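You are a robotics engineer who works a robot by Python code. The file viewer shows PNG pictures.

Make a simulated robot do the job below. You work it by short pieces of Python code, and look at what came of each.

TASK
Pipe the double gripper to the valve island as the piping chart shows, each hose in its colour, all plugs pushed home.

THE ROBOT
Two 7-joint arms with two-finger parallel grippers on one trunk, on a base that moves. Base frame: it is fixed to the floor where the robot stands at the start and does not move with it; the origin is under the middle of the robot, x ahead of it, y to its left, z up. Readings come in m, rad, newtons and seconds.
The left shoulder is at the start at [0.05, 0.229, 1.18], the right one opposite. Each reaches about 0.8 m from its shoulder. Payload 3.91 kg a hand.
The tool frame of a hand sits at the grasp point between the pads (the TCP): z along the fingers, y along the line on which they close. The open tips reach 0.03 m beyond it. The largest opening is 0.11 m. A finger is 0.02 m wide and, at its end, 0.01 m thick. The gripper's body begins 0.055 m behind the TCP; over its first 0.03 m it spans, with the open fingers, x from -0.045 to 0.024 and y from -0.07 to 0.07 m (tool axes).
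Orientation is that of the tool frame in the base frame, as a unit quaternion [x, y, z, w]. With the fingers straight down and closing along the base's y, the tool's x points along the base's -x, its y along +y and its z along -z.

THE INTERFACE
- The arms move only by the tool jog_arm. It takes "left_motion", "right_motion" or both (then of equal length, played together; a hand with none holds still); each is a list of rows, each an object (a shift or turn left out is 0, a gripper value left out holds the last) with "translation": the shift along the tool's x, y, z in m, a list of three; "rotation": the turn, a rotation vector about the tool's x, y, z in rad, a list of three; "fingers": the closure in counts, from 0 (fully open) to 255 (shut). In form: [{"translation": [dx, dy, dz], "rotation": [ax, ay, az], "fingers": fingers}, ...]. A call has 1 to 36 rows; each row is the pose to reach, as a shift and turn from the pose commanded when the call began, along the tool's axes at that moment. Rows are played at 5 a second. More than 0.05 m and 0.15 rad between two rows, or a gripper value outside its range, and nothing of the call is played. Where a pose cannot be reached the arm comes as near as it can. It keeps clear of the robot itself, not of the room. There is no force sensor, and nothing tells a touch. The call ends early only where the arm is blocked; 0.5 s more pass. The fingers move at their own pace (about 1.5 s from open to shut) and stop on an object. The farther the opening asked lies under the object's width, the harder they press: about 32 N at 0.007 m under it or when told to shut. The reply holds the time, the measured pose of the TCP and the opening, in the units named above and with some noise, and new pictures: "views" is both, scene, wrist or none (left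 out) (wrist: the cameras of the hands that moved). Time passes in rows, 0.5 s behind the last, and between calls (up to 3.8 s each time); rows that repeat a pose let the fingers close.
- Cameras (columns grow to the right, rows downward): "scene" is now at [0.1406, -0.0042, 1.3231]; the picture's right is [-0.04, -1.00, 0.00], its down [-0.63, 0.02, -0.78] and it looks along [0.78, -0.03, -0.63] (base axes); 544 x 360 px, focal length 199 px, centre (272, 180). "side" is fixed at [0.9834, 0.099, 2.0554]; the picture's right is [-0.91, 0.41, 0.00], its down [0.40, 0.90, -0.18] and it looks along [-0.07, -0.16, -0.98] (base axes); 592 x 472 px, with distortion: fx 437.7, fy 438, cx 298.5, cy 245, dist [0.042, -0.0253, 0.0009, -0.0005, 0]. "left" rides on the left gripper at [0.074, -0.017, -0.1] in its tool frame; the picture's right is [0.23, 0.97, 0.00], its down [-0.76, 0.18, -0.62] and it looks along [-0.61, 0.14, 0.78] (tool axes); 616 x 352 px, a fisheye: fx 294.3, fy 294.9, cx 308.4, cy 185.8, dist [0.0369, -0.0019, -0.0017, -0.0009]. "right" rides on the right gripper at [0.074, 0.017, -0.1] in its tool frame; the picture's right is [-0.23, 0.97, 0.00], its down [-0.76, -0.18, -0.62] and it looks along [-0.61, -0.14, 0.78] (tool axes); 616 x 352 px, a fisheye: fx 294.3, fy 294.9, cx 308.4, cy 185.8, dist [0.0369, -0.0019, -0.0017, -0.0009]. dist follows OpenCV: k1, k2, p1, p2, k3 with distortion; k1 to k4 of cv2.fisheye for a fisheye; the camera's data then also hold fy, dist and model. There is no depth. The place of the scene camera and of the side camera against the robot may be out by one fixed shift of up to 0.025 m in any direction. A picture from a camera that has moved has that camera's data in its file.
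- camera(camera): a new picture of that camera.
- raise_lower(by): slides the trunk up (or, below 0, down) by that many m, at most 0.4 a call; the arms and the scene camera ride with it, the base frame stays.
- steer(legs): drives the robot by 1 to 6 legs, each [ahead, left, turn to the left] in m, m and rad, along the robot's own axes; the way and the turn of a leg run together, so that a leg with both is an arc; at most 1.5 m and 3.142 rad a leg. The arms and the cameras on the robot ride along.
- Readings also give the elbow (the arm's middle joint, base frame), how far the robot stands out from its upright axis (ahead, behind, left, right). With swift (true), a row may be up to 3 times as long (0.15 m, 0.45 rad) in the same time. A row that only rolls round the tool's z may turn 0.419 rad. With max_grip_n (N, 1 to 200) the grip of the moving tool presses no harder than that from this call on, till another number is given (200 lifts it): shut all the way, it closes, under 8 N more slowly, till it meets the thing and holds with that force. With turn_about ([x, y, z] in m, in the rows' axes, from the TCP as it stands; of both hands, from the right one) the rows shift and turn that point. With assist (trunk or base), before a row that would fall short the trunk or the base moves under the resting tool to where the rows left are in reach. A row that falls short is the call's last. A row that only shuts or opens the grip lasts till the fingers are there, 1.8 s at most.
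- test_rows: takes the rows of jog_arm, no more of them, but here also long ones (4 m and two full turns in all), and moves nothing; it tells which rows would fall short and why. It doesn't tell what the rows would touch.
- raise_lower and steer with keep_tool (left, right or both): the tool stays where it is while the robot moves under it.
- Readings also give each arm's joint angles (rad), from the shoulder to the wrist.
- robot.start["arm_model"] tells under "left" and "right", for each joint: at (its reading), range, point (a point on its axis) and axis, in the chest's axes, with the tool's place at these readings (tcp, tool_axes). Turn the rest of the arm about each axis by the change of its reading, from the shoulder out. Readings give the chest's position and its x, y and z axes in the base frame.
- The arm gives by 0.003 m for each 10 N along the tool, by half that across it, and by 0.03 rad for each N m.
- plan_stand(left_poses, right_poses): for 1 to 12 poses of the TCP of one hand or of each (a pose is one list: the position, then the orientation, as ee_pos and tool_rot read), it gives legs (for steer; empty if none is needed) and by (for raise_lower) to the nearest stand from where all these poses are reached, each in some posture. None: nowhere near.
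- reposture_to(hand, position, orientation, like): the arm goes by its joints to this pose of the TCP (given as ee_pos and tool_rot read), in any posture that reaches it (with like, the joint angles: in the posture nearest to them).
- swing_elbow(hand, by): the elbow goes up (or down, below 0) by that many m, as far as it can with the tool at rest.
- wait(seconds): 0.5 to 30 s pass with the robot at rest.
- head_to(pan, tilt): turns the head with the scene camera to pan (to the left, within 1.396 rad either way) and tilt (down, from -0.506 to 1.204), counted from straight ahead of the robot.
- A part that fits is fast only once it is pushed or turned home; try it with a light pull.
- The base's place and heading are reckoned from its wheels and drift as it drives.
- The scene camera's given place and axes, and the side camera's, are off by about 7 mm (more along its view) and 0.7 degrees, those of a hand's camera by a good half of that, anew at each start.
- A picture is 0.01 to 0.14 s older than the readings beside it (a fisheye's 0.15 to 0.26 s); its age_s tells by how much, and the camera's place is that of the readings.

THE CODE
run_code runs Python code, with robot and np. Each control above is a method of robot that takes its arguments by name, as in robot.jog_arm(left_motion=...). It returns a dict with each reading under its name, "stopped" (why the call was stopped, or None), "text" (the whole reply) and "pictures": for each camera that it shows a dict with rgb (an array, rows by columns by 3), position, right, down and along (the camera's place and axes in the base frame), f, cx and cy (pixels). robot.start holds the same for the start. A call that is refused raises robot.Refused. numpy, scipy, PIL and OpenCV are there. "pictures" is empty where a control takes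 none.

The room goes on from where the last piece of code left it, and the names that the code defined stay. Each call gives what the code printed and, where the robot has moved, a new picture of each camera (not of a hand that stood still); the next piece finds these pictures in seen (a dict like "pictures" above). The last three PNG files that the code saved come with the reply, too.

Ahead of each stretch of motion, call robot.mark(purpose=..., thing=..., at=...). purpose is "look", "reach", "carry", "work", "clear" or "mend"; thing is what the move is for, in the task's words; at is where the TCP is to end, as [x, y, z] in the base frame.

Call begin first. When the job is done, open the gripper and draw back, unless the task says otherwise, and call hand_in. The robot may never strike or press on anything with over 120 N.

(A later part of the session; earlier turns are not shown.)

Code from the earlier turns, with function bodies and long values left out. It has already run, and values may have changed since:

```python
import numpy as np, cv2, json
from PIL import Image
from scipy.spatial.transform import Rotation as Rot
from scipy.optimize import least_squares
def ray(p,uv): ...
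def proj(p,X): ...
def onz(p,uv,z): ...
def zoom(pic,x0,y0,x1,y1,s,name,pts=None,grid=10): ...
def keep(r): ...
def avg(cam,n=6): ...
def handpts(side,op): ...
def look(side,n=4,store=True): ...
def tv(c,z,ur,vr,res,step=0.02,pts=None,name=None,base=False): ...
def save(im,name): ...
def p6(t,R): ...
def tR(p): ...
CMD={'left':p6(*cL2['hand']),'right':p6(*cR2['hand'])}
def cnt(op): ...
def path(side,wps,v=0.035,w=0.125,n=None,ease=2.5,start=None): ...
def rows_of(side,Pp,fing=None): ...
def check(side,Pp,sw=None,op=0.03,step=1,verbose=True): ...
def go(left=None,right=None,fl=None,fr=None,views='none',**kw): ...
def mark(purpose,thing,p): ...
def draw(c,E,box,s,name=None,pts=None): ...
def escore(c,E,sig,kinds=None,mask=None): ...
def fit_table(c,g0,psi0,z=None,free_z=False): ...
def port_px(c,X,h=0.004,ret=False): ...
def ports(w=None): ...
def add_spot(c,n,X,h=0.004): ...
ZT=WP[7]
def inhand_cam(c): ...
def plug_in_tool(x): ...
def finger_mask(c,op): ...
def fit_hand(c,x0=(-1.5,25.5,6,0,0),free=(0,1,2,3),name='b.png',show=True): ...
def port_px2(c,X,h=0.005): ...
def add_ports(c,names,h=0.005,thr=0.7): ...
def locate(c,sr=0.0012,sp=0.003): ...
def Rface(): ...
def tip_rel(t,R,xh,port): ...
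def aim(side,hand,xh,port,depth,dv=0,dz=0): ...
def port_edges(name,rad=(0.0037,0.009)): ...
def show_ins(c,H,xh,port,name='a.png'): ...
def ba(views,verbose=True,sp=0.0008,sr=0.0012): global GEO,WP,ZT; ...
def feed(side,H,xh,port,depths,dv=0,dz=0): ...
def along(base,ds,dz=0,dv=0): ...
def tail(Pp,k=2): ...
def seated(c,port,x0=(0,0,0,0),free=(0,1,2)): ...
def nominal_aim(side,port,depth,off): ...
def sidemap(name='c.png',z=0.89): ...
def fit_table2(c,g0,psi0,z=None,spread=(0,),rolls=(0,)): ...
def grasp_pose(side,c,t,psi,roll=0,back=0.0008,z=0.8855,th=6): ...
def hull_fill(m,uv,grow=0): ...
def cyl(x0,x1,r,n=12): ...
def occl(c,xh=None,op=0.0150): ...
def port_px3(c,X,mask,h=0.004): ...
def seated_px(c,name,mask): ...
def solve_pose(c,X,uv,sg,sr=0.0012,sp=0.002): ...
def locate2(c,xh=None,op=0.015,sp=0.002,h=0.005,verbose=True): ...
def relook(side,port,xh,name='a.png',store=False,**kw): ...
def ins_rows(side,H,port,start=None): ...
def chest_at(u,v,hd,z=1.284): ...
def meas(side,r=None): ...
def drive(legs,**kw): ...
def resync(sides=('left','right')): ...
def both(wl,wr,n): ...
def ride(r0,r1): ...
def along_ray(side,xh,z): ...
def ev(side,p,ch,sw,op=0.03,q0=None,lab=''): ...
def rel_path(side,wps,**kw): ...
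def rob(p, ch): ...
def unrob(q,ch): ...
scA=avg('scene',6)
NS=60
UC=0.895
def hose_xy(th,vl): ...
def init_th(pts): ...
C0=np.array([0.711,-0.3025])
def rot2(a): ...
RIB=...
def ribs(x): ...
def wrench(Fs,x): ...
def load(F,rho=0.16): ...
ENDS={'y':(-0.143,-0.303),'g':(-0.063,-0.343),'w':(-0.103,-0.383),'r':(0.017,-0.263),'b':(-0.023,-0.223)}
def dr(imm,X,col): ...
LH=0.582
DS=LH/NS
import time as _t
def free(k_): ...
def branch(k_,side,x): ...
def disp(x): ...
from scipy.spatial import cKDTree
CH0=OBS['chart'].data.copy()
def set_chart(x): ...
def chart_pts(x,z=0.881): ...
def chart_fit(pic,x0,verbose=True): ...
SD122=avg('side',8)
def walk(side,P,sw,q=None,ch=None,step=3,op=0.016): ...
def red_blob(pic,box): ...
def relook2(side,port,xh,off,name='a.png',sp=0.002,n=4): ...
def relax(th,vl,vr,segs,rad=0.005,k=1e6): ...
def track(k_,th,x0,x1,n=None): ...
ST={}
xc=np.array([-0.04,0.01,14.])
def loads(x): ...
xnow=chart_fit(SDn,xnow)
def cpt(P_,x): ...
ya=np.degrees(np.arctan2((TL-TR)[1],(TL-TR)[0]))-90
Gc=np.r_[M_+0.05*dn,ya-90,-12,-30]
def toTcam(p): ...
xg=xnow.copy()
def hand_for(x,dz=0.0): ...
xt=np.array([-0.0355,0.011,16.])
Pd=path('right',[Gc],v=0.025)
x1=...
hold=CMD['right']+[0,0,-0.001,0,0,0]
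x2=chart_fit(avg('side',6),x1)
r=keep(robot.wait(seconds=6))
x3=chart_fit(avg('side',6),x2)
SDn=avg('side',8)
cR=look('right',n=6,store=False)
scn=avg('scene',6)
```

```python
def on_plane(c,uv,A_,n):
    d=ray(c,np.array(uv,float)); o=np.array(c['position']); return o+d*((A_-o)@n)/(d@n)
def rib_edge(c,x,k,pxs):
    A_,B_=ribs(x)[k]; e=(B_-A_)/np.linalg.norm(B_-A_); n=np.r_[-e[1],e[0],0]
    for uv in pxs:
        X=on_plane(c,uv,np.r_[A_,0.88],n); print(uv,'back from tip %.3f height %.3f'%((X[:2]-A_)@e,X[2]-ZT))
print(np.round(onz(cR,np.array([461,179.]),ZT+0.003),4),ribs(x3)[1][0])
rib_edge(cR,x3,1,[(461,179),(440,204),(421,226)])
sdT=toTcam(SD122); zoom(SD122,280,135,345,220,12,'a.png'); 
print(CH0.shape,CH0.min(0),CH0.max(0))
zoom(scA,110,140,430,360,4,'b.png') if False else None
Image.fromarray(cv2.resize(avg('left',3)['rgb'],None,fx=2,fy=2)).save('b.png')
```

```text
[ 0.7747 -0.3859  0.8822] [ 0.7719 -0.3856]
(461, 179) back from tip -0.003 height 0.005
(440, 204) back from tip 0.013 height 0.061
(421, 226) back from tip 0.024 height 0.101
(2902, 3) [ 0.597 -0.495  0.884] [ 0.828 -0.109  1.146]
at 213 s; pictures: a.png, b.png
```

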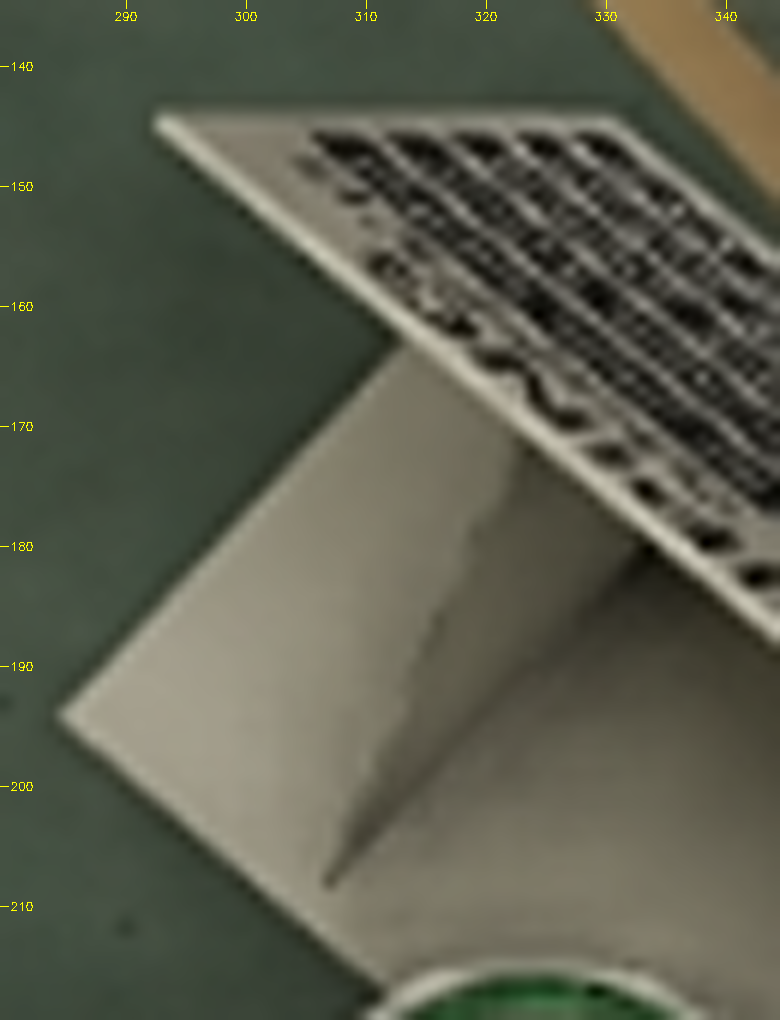

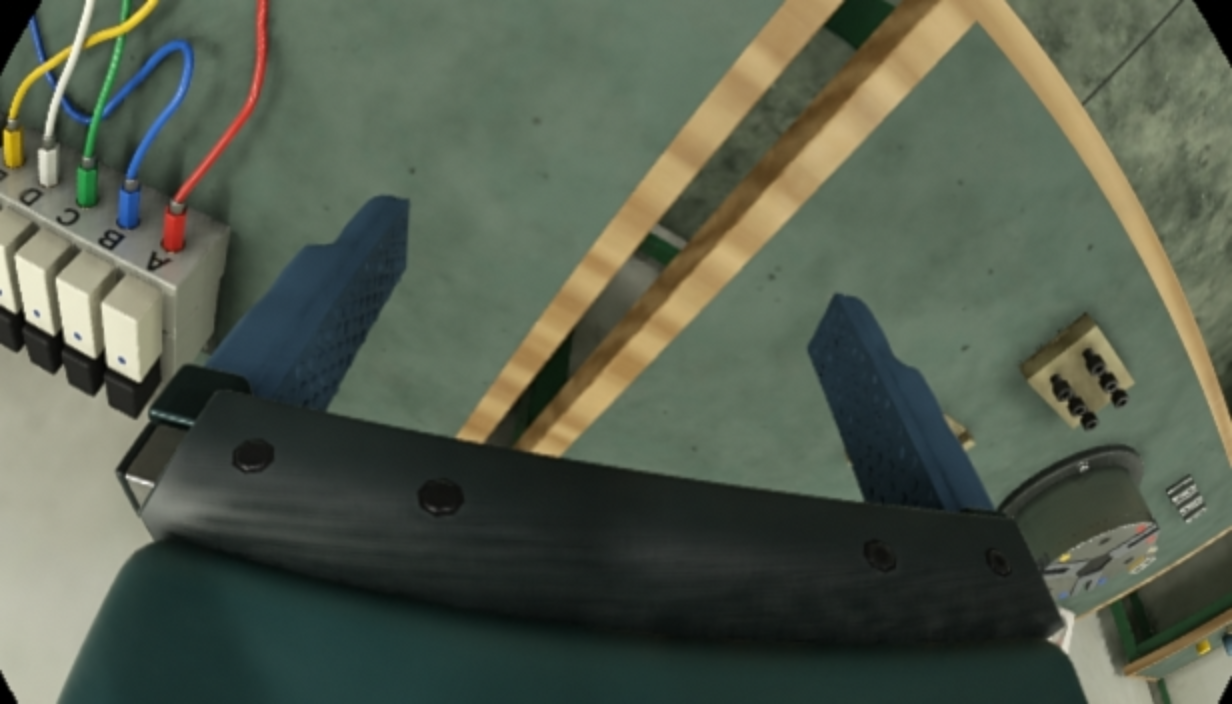

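```python
N3=24; D3=LH/N3; ZP=0.0414
def rod(kap,vl):
    Rs=Rot.from_rotvec(kap.reshape(-1,3)).as_matrix(); R=np.diag([-1.,-1,1]); X=[np.array([UC,vl,ZP])]
    for i in range(N3): R=R@Rs[i]; X.append(X[-1]+D3*R[:,0])
    return np.array(X),R@Rs[N3]
WJ=np.sqrt(np.r_[2,np.ones(N3-1),2]/D3)[:,None]*np.array([np.sqrt(0.75),1,1])
def solve3(kap,k_,s_c,Pc,w=150,K=3e5):
    vl,vr=ENDS[k_]; i=int(s_c/D3); f_=s_c/D3-i
    def res(kap):
        X,Re=rod(kap,vl); Y=X[i]*(1-f_)+X[i+1]*f_
        return np.r_[(kap.reshape(-1,3)*WJ).ravel(),np.sqrt(K)*(X[-1]-[UC,vr,ZP]),60*Rot.from_matrix(Re).as_rotvec(),np.sqrt(K)*(Y-Pc),np.sqrt(2*w*D3*(X[:,2]+0.5)),np.sqrt(K/10)*np.minimum(X[:,2]-0.004,0)]
    so=least_squares(res,kap,method='lm',max_nfev=2500); X,_=rod(so.x,vl); Y=X[i]*(1-f_)+X[i+1]*f_
    return so.x,K*(Y-Pc),X
K3={};SC={}
for k_ in 'ygwr':
    th,_=track(k_,ST[k_+('L' if k_ in 'yr' else 'R')],xc,np.array([-0.0675,-0.013,14.])); X=hose_xy(th,ENDS[k_][0]); tip=ribs(np.array([-0.0675,-0.013,14.]))[0][0]
    SC[k_]=DS*np.argmin(np.linalg.norm(X-tip,axis=1)); t3=np.interp((np.arange(N3)+.5)*D3,(np.arange(NS)+.5)*DS,th); kap=np.zeros((N3+1,3)); kap[:,2]=np.diff(np.r_[np.pi,t3,2*np.pi]); K3[k_]=kap.ravel()
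print(SC); t0=_t.time()
def bundle(x,h,KK):
    A_,B_=ribs(np.array(x,float))[0]; e=(B_-A_)/np.linalg.norm(B_-A_); Pc=np.r_[A_+e*(0.28*h-0.004),h]; tot=0; Fs={}
    for k_ in 'ygwr': KK[k_],F,X=solve3(KK[k_],k_,SC[k_],Pc); tot=tot+F; Fs[k_]=tuple(int(a) for a in F)
    r_=Pc[:2]-C0-np.array(x[:2]); Wn=np.r_[tot[:2],r_[0]*tot[1]-r_[1]*tot[0]]
    print(x,'h',h,'P',np.round(Pc,3),'F',np.round(tot),'load',round(load(Wn)),'tip moment',round(-tot[0]*h+tot[2]*(0.177-0.28*h)),Fs,round(_t.time()-t0))
bundle([-0.0675,-0.013,14],0.015,K3); bundle([-0.048,0.003,19.5],0.015,K3); bundle([-0.036,0.009,16],0.015,K3)
KK=dict(K3)
for h in(0.06,0.10,0.14,0.17): bundle([-0.03,0.005,12],h,KK)
for h in(0.17,0.14,0.10): bundle([-0.022,0.003,8],h,KK)
```

```text
{'y': np.float64(0.3685999999999999), 'g': np.float64(0.23279999999999995), 'w': np.float64(0.21339999999999998), 'r': np.float64(0.38799999999999996)}
[-0.0675, -0.013, 14] h 0.015 P [ 0.713 -0.196  0.015] F [ 769. -297.   36.] load 1086 tip moment -5 {'y': (226, -367, 17), 'g': (63, 234, -16), 'w': (-39, 70, -28), 'r': (519, -234, 62)} 2
[-0.048, 0.003, 19.5] h 0.015 P [ 0.721 -0.173  0.015] F [  802. -1445.    50.] load 2017 tip moment -3 {'y': (726, -868, 99), 'g': (-280, -24, -72), 'w': (-316, -73, -73), 'r': (672, -478, 95)} 4
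[-0.036, 0.009, 16] h 0.015 P [ 0.741 -0.171  0.015] F [-1301.  -340.  -303.] load 1593 tip moment -33 {'y': (-201, -171, -56), 'g': (-383, -70, -92), 'w': (-442, -108, -99), 'r': (-273, 10, -53)} 6
[-0.03, 0.005, 12] h 0.06 P [ 0.742 -0.181  0.06 ] F [-1606.   -80.    -1.] load 1968 tip moment 96 {'y': (-383, 9, 17), 'g': (-382, -64, -5), 'w': (-446, -110, 1), 'r': (-393, 85, -14)} 9
[-0.03, 0.005, 12] h 0.1 P [ 0.731 -0.183  0.1  ] F [-163. -630. -294.] load 656 tip moment -27 {'y': (176, -395, -145), 'g': (-238, 5, 9), 'w': (-279, -53, 22), 'r': (177, -188, -179)} 11
[-0.03, 0.005, 12] h 0.14 P [ 0.72  -0.184  0.14 ] F [ 7090. -1707. -4768.] load 9107 tip moment -1650 {'y': (2244, -1783, -1446), 'g': (948, 779, -712), 'w': (1219, 589, -880), 'r': (2677, -1293, -1728)} 14
[-0.03, 0.005, 12] h 0.17 P [ 0.712 -0.185  0.17 ] F [ 19699.    691. -14902.] load 24034 tip moment -5277 {'y': (4241, -2960, -3216), 'g': (4765, 3256, -3617), 'w': (5731, 2560, -4310), 'r': (4960, -2165, -3757)} 22
[-0.022, 0.003, 8] h 0.17 P [ 0.728 -0.189  0.17 ] F [ 12147.    403. -10461.] load 14706 tip moment -3419 {'y': (2729, -2093, -2349), 'g': (2800, 2261, -2432), 'w': (3302, 1751, -2836), 'r': (3315, -1517, -2842)} 25
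[-0.022, 0.003, 8] h 0.14 P [ 0.736 -0.189  0.14 ] F [ 2067. -1003. -1967.] load 2873 tip moment -560 {'y': (804, -826, -665), 'g': (122, 267, -225), 'w': (94, 123, -214), 'r': (1045, -566, -860)} 27
[-0.022, 0.003, 8] h 0.1 P [ 0.747 -0.188  0.1  ] F [-1303.   -56.   245.] load 1576 tip moment 167 {'y': (-310, -6, 76), 'g': (-309, -28, 53), 'w': (-363, -80, 76), 'r': (-319, 59, 38)} 29
at 213 s; pictures: none, as the robot has not moved
```

```python
ribpts=[]
for A_,B_ in RIB[:2]:
    e=(B_-A_)/np.linalg.norm(B_-A_)
    for h in np.arange(0.005,0.207,0.01):
        for s_ in np.arange(0.28*h,0.177-0.577*h,0.01): ribpts.append(np.r_[A_+e*s_,ZT+h])
CH0=np.vstack([CH0[CH0[:,2]>0.89],ribpts]); set_chart(x3)
Gb=np.array([0.722,-0.135,0.892,90,-20,2]); Hb=Gb.copy(); Hb[:3]-=tR(Gb)[1][:,2]*0.06; dzL=np.array([0.002,0,0.005,0,0,0])
Pa=tail(path('left',[[0.735,0.04,1.02,62,-10,2],Hb-dzL],v=0.04,w=0.135))
check('left',Pa+dzL,op=0.07); check('left',[Gb],op=0.06)
print(robot.test_rows(left_motion=rows_of('left',np.vstack([Pa,[Gb],[[0.76,-0.135,1.015,90,-35,30]]])))['text'])
xt=np.array([-0.018,0.002,7.]); set_chart(xt); check('left',[[0.76,-0.135,1.015,90,-35,30]],op=0.06); check('left',[[0.745,-0.135,1.0,90,-35,30]],op=0.06); set_chart(x3)
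```

```text
left rows 15 sw 91 ikerr 0.0000 j6-chart 0.029, wrist-chart 0.037, body-chart 0.039, fore-chart 0.042 q [ 1.26  0.75 -1.63  1.91  1.44 -1.08  2.7 ]
left rows 1 sw 91 ikerr 0.0000 j6-chart 0.029, fing-chart 0.034, wrist-chart 0.042, fore-chart 0.042 q [ 1.17  0.66 -1.69  1.8   1.35 -0.99  2.71]
every row is in reach
left rows 1 sw 91 ikerr 0.0000 body-chart 0.021, fing-chart 0.035, wrist-chart 0.051, cam-chart 0.084 q [ 1.33  0.62 -1.57  1.42  2.19 -1.31  2.38]
left rows 1 sw 91 ikerr 0.0000 body-chart 0.016, fing-chart 0.030, wrist-chart 0.047, cam-chart 0.073 q [ 1.29  0.64 -1.57  1.48  2.16 -1.27  2.39]
at 213 s; pictures: scene, side
```

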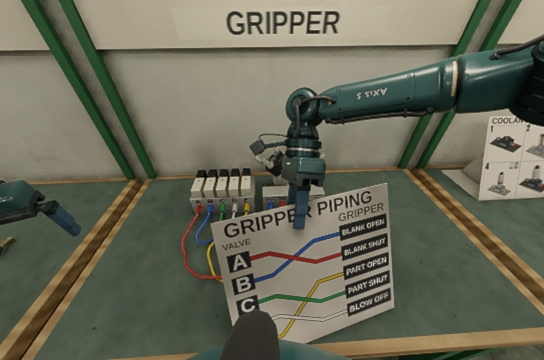

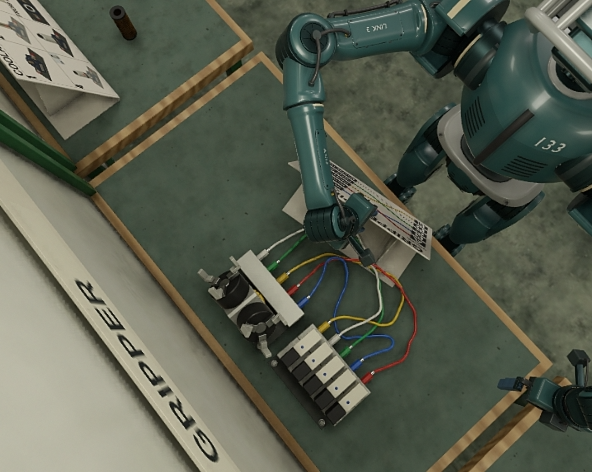

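```python
def handcloud(side,p,op):
    t,R=tR(p); hp=np.vstack(list(handpts(side,op).values()))@R.T+t; return hp
print(min(cKDTree(handcloud('right',CMD['right'],0.035)).query(handcloud('left',p_,0.06))[0].min() for p_ in Pa))
mark('mend','hose loops pressing on the chart',Pa[-1]); r=go(left=Pa,fl=cnt(0.06))
cL=look('left',store=False); print(np.round(p6(*cL['hand']),4))
zoom(cL,130,0,490,260,3.6,'a.png',pts=proj(cL,np.array([[0.722,-0.135,0.885],chart_pts(x3)[0]])))
save(tv(cL,0.886,(0.64,0.80),(-0.2,0.0),0.0002,0.01),'b.png')
```

```text
0.0879052010984219
left t 215.6 cmd [  0.722   -0.1145   0.9433  90.     -20.       2.    ] err mm/deg [ 3.3 -0.1  5.2 -0.   0.1 -0.3] open 0.0594 sw 79 elb [0.617 0.214 1.254]
chest z 1.2822
[  0.7248  -0.1139   0.949   90.0332 -19.8758   1.6795]
at 216 s; pictures: scene, left, side, a.png, b.png
```

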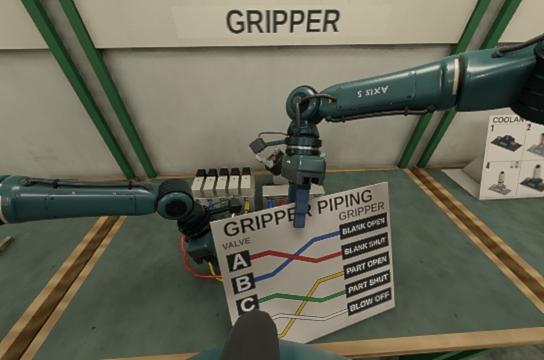

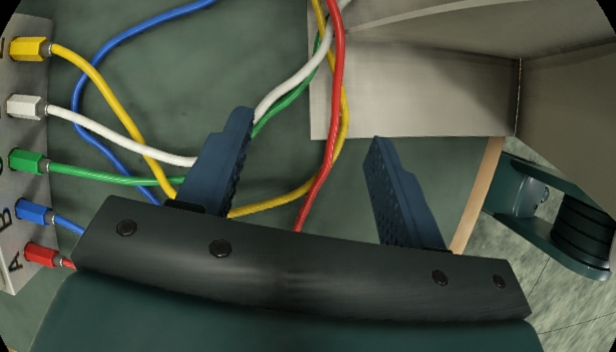

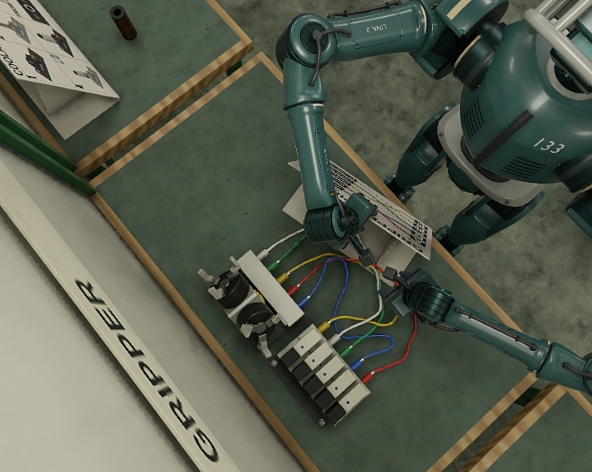

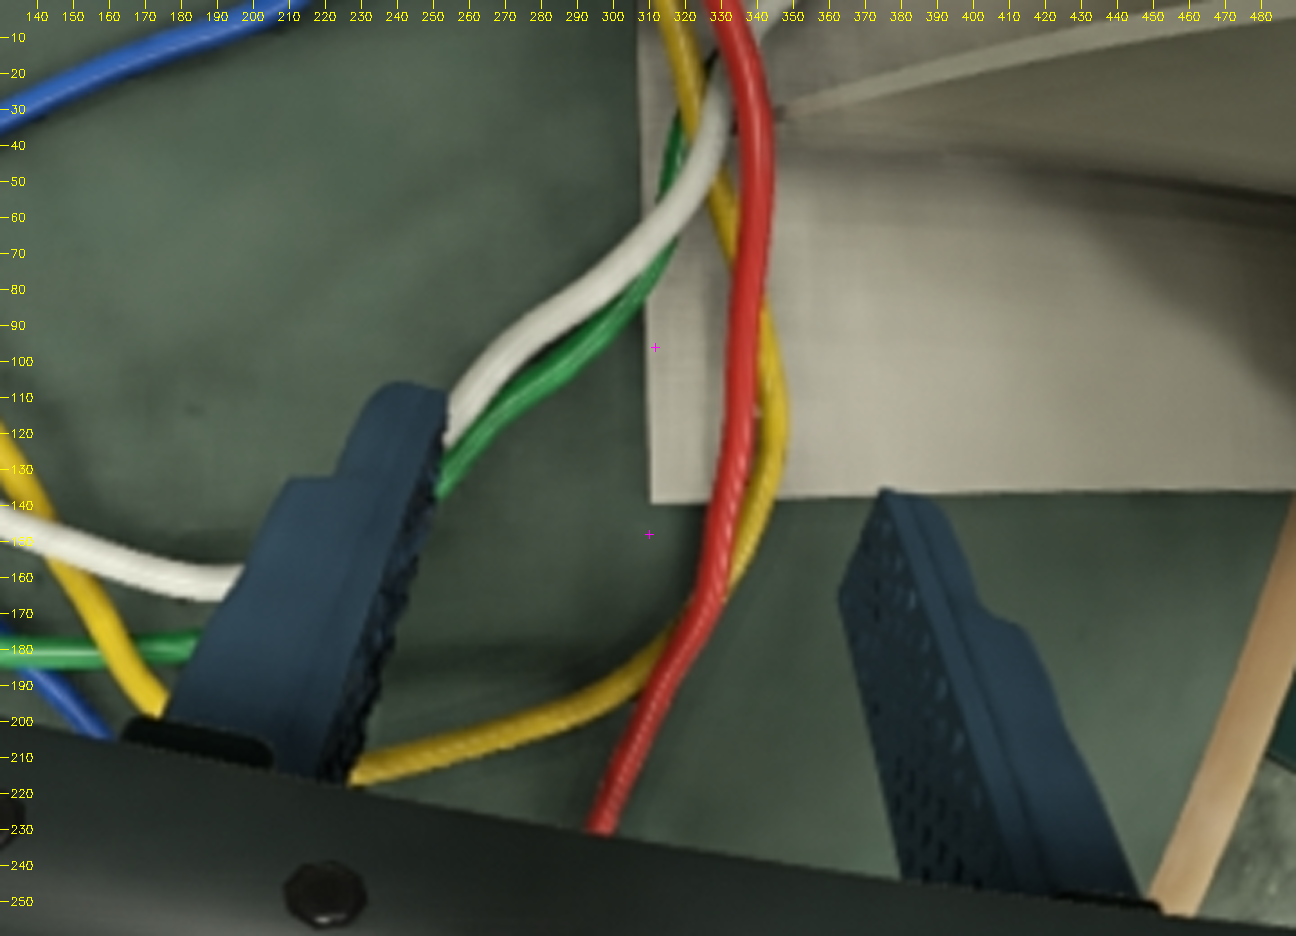

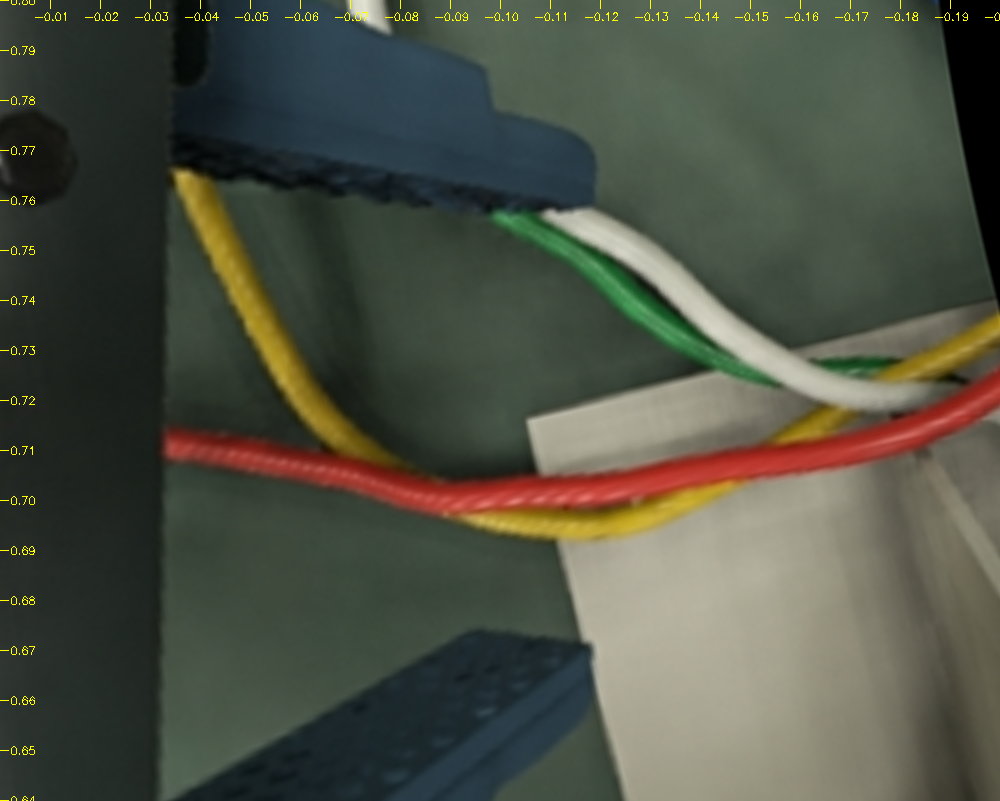

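```python
dzL=np.array([0.0028,0.0004,0.0057,0,0,0])
Gb=np.array([0.717,-0.156,0.8912,90,-20,0]); check('left',[Gb],op=0.06)
Pd=path('left',[Gb-dzL+[0,0.008,0.025,0,0,0],Gb-dzL],v=0.022)
mark('mend','hose loops pressing on the chart',Gb-dzL)
r=go(left=np.vstack([Pd,[Gb-dzL]*2]),fl=[cnt(0.06)]*len(Pd)+[255]*2)
up1=Gb+[0.012,0,0.04,0,-3,8]
if r['left_opening']>0.003: r=go(left=tail(path('left',[up1-dzL],n=4)))
cL=look('left',store=False); zoom(cL,170,0,450,260,4,'a.png')
chart_fit(avg('side',4),x3)
```

```text
left rows 1 sw 79 ikerr 0.0000 j6-chart 0.010, fing-chart 0.015, wrist-chart 0.023, fore-chart 0.023 q [ 1.38  0.57 -1.96  1.83  1.37 -0.8   2.86]
left t 218.2 cmd [  0.7142  -0.1564   0.8855  90.     -20.       0.    ] err mm/deg [ 3.   0.1  6.7  0.1  0.1 -0.5] open 0.0063 sw 79 elb [0.643 0.18  1.224]
chest z 1.2852
left t 219.5 cmd [  0.7262  -0.1564   0.9255  90.     -23.       8.    ] err mm/deg [ 1.2  0.4  5.1 -0.2 -0.1 -0.5] open 0.0059 sw 81 elb [0.64  0.186 1.237]
chest z 1.2836
chart shift mm [-50.6   1.8] turn 20.40 n 68 disp [0.051 0.058 0.05 ]
at 220 s; pictures: scene, left, side, a.png
```

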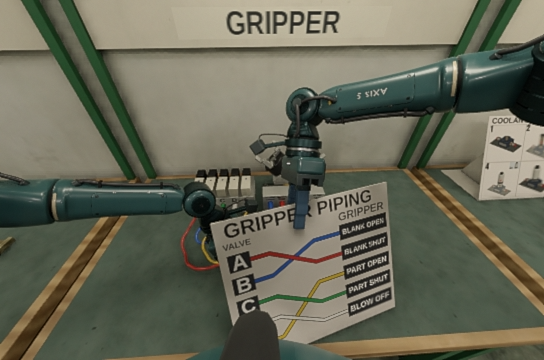

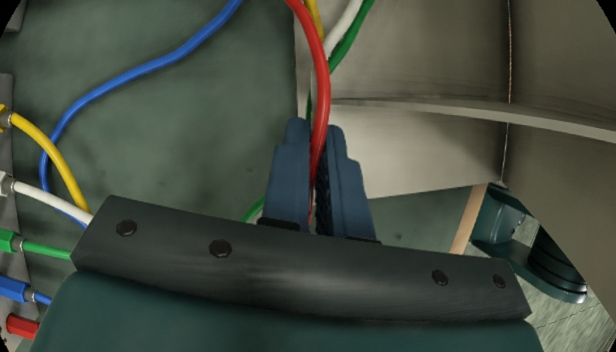

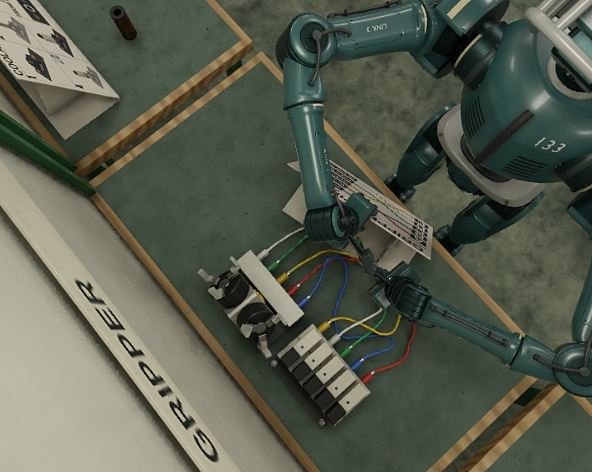

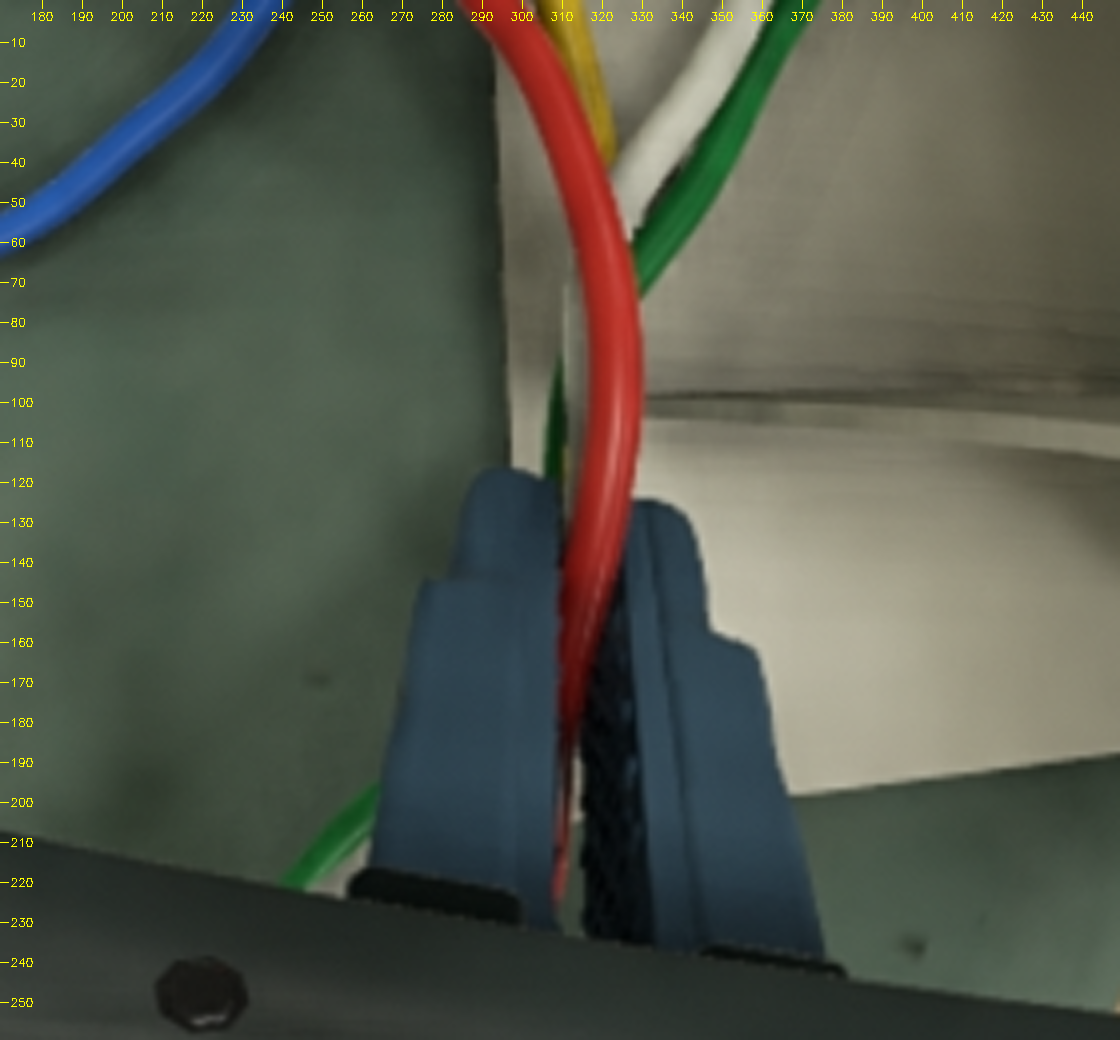

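```python
top=np.array([0.765,-0.150,1.022,90,-35,30])
Pu=path('left',[np.array([0.745,-0.154,0.98,90,-30,20])-dzL,top-dzL],v=0.022,w=0.08)
set_chart(np.array([-0.036,0.004,16])); check('left',Pu+dzL,op=0.008); set_chart(xt); check('left',[top],op=0.008); check('left',[top],op=0.055)
print(min(cKDTree(handcloud('right',CMD['right'],0.035)).query(handcloud('left',p_,0.06))[0].min() for p_ in Pu))
print(robot.test_rows(left_motion=rows_of('left',Pu))['text'])
```

```text
left rows 8 sw 81 ikerr 0.0000 fing-chart 0.011, j6-chart 0.015, wrist-chart 0.028, fore-chart 0.028 q [ 1.49  0.56 -1.79  1.4   2.37 -1.22  2.32]
left rows 1 sw 81 ikerr 0.0000 body-chart 0.021, fing-chart 0.034, wrist-chart 0.045, j6-chart 0.084 q [ 1.49  0.56 -1.79  1.4   2.37 -1.22  2.32]
left rows 1 sw 81 ikerr 0.0000 body-chart 0.021, fing-chart 0.030, wrist-chart 0.045, j6-chart 0.084 q [ 1.49  0.56 -1.79  1.4   2.37 -1.22  2.32]
0.062118618421032674
every row is in reach
at 220 s; pictures: scene, side
```

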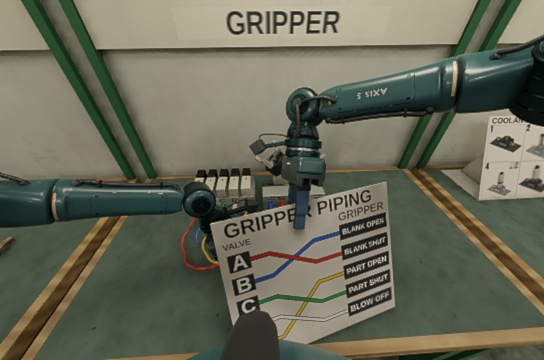

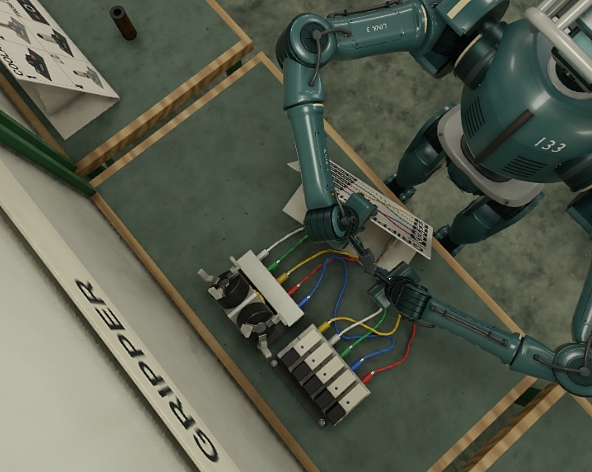

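```python
Pu=tail(Pu,2); n=len(Pu)
mark('mend','hose loops pressing on the chart',Pu[-1])
r=go(left=Pu,right=[CMD['right']]*n,fr=[cnt(0.035)]*3+[255]*(n-3))
SDn=avg('side',6); x4=chart_fit(SDn,[-0.038,0.004,16])
cL=look('left',store=False); cR=look('right',store=False)
zoom(cL,100,0,500,280,3.4,'a.png'); zoom(cR,200,0,616,270,3.2,'b.png'); save(tv(SDn,0.89,(0.45,1.0),(-0.65,0.1),0.0006,0.05,base=True),'c.png')
```

```text
left t 221.6 cmd [  0.7622  -0.1504   1.0163  90.     -35.      30.    ] err mm/deg [-0.2  0.1  6.3 -0.4 -0.1 -0.1] open 0.0057 sw 87 elb [0.643 0.18  1.239]
right t 221.6 cmd [  0.7049  -0.2651   1.1024 -79.9436 -12.     -30.    ] err mm/deg [ 1.1 -0.3 -0.7  0.2 -0.1 -0. ] open 0.0028 sw 66 elb [ 0.658 -0.533  1.365]
chest z 1.2849
chart shift mm [-32.1   7.8] turn 16.11 n 97 disp [0.033 0.037 0.032]
at 222 s; pictures: scene, right, left, side, a.png, b.png, c.png
```

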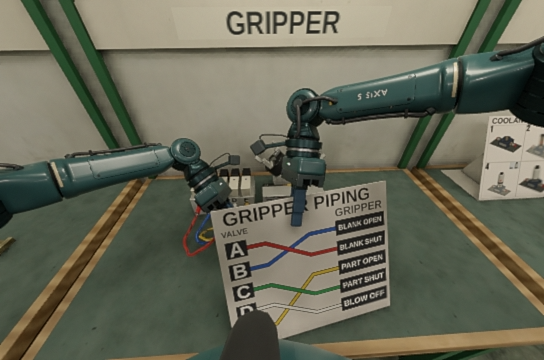

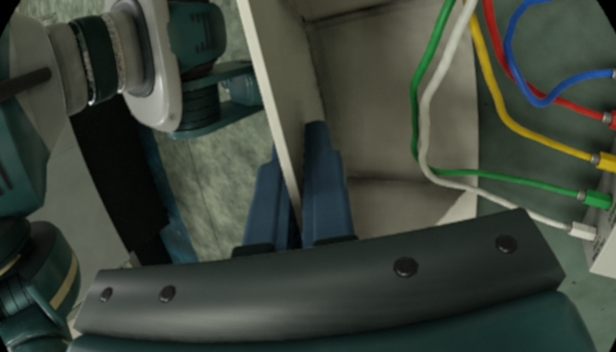

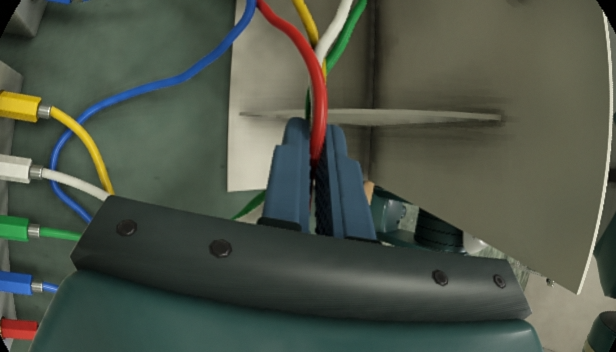

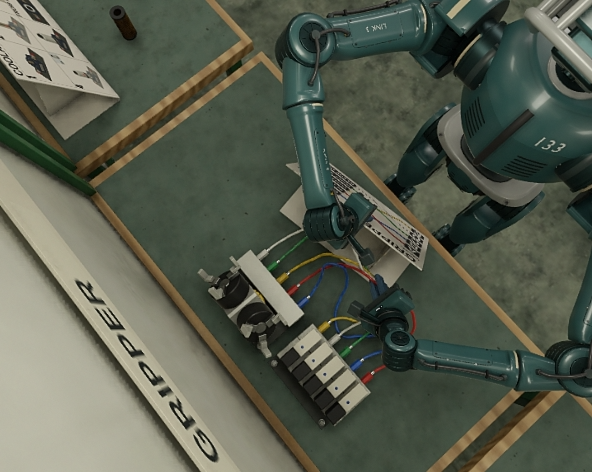

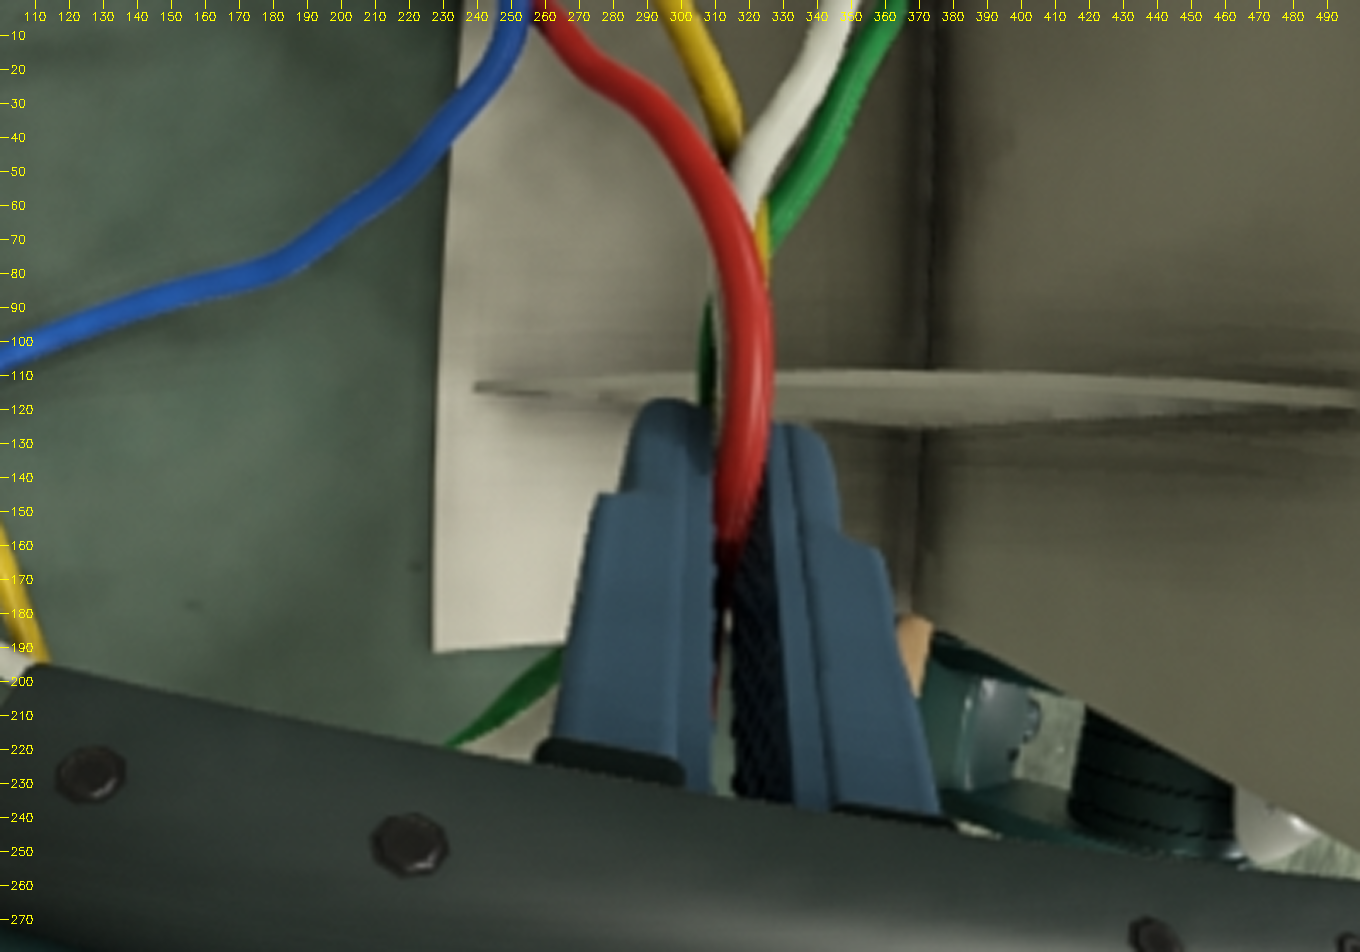

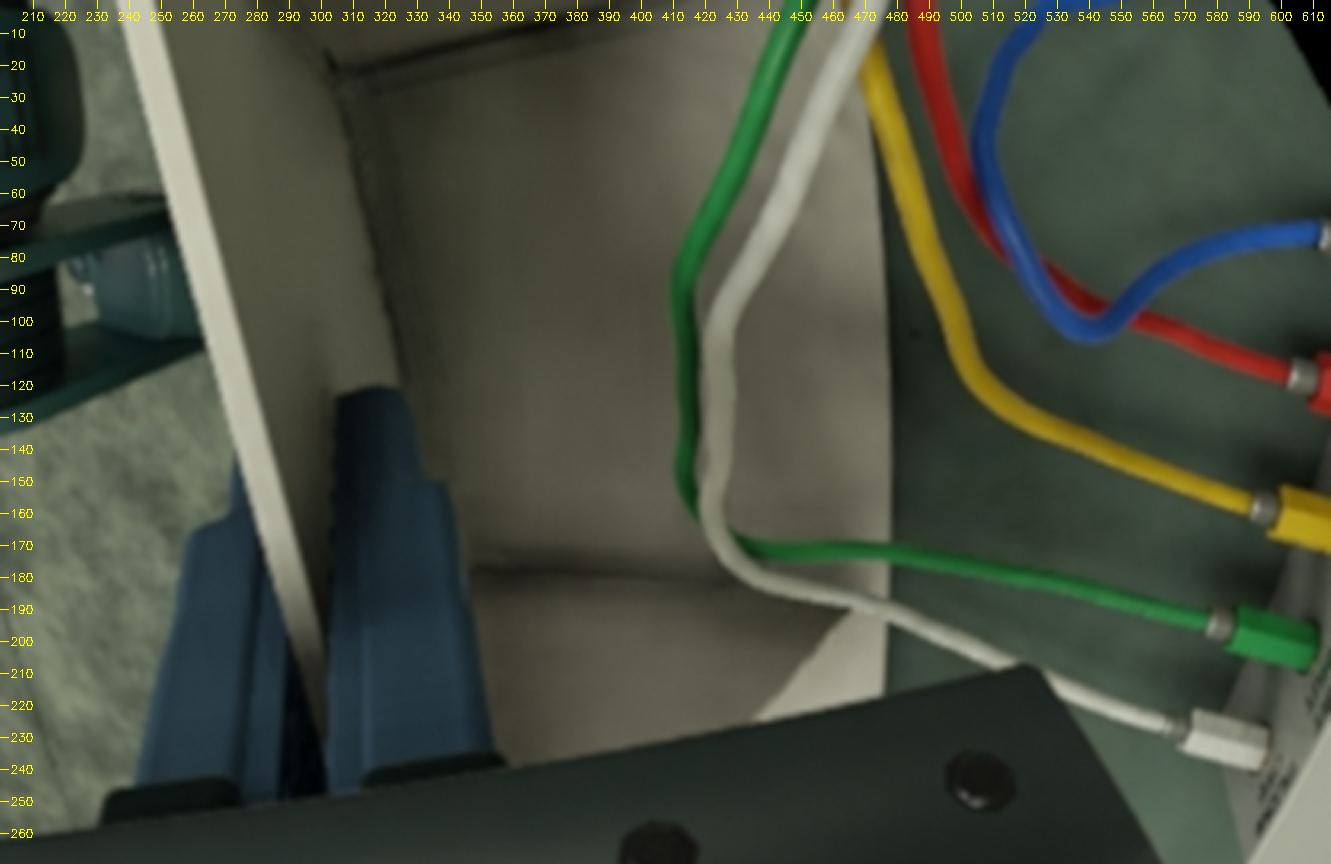

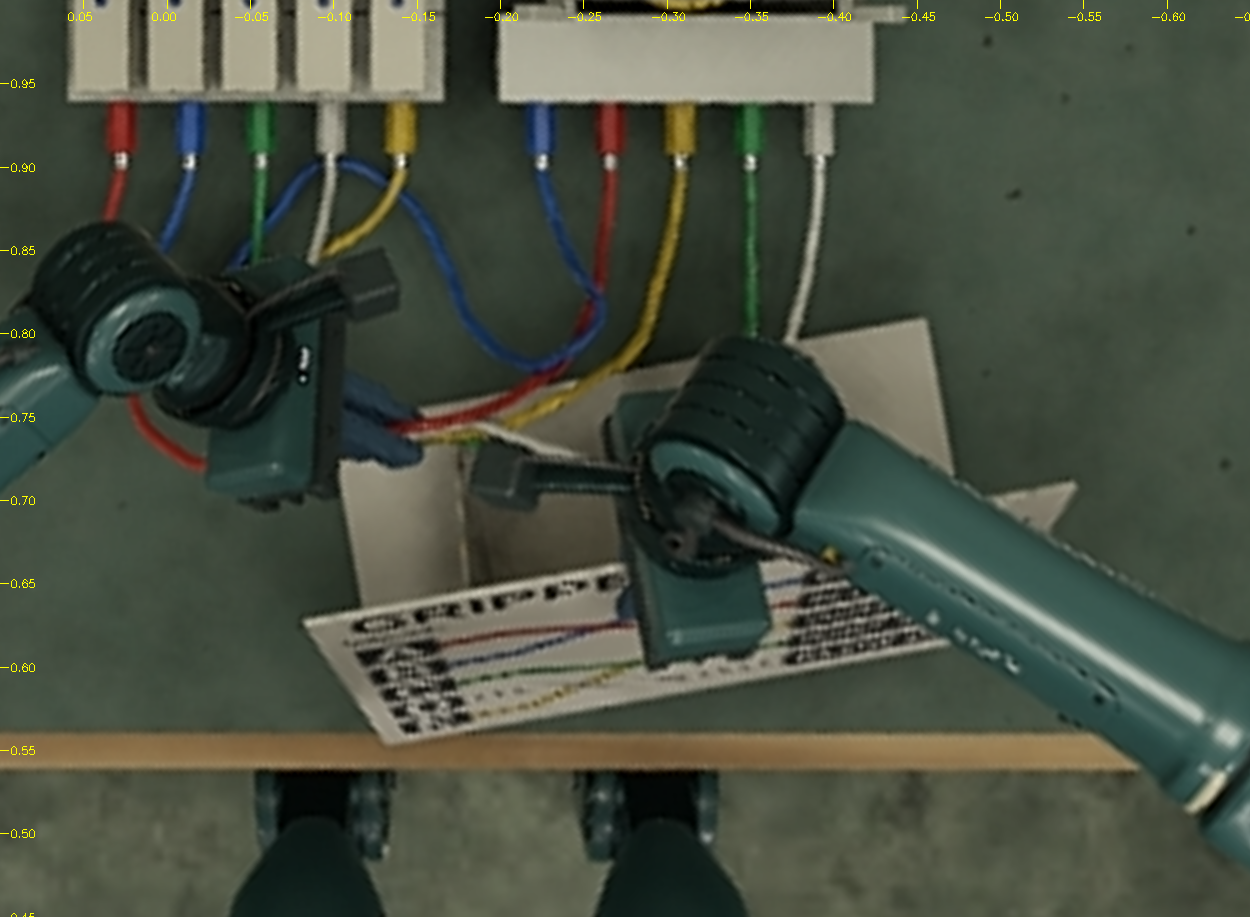

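```python
Gc=CMD['right'].copy(); xg=x4.copy(); xt=np.array([-0.019,0.002,8.])
Pm=path('right',[hand_for(xt,0.0005)],n=7)
rest=np.array([0.745,-0.152,1.006,90,-34,26]); dzL=np.array([0.001,0.0003,0.006,0,0,0])
Pl=np.vstack([[CMD['left']]*4,path('left',[rest-dzL],n=5)])
Pm=np.vstack([Pm,[Pm[-1]]*3]); Pl=np.vstack([Pl,Pl[-1:]])
set_chart(xt+[0,-0.006,0]); check('left',[rest],op=0.008); check('left',[rest],op=0.05)
dmin=min(cKDTree(handcloud('right',a_,0.004)).query(handcloud('left',b_,0.008))[0].min() for a_,b_ in zip(Pm,Pl)); print(dmin)
if dmin>0.04:
    mark('mend','piping chart',Pm[-1]); r=go(left=Pl,right=Pm)
    SDn=avg('side',6); x5=chart_fit(SDn,xt)
    cL=look('left',store=False); cR=look('right',store=False)
    zoom(cL,100,0,500,280,3.4,'a.png'); save(tv(SDn,0.89,(0.45,1.0),(-0.65,0.1),0.0006,0.05,base=True),'c.png')
```

```text
left rows 1 sw 87 ikerr 0.0000 body-chart 0.009, wrist-chart 0.033, fing-chart 0.033, j6-chart 0.064 q [ 1.38  0.63 -1.67  1.54  2.16 -1.18  2.41]
left rows 1 sw 87 ikerr 0.0000 body-chart 0.009, fing-chart 0.031, wrist-chart 0.033, j6-chart 0.064 q [ 1.38  0.63 -1.67  1.54  2.16 -1.18  2.41]
0.07288026937734603
left t 223.9 cmd [  0.744   -0.1523   1.      90.     -34.      26.    ] err mm/deg [ 2.   0.3  6.  -0.  -0.2 -0.2] open 0.0056 sw 87 elb [0.634 0.19  1.235]
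right t 223.9 cmd [  0.7219  -0.2749   1.1028 -88.0498 -12.     -30.    ] err mm/deg [ 1.3  0.  -1.1  0.4  0.   0.1] open 0.0028 sw 66 elb [ 0.653 -0.545  1.368]
chest z 1.2849
chart shift mm [-18.9   0.3] turn 7.81 n 100 disp [0.019 0.023 0.019]
at 224 s; pictures: scene, right, left, side, a.png, c.png
```

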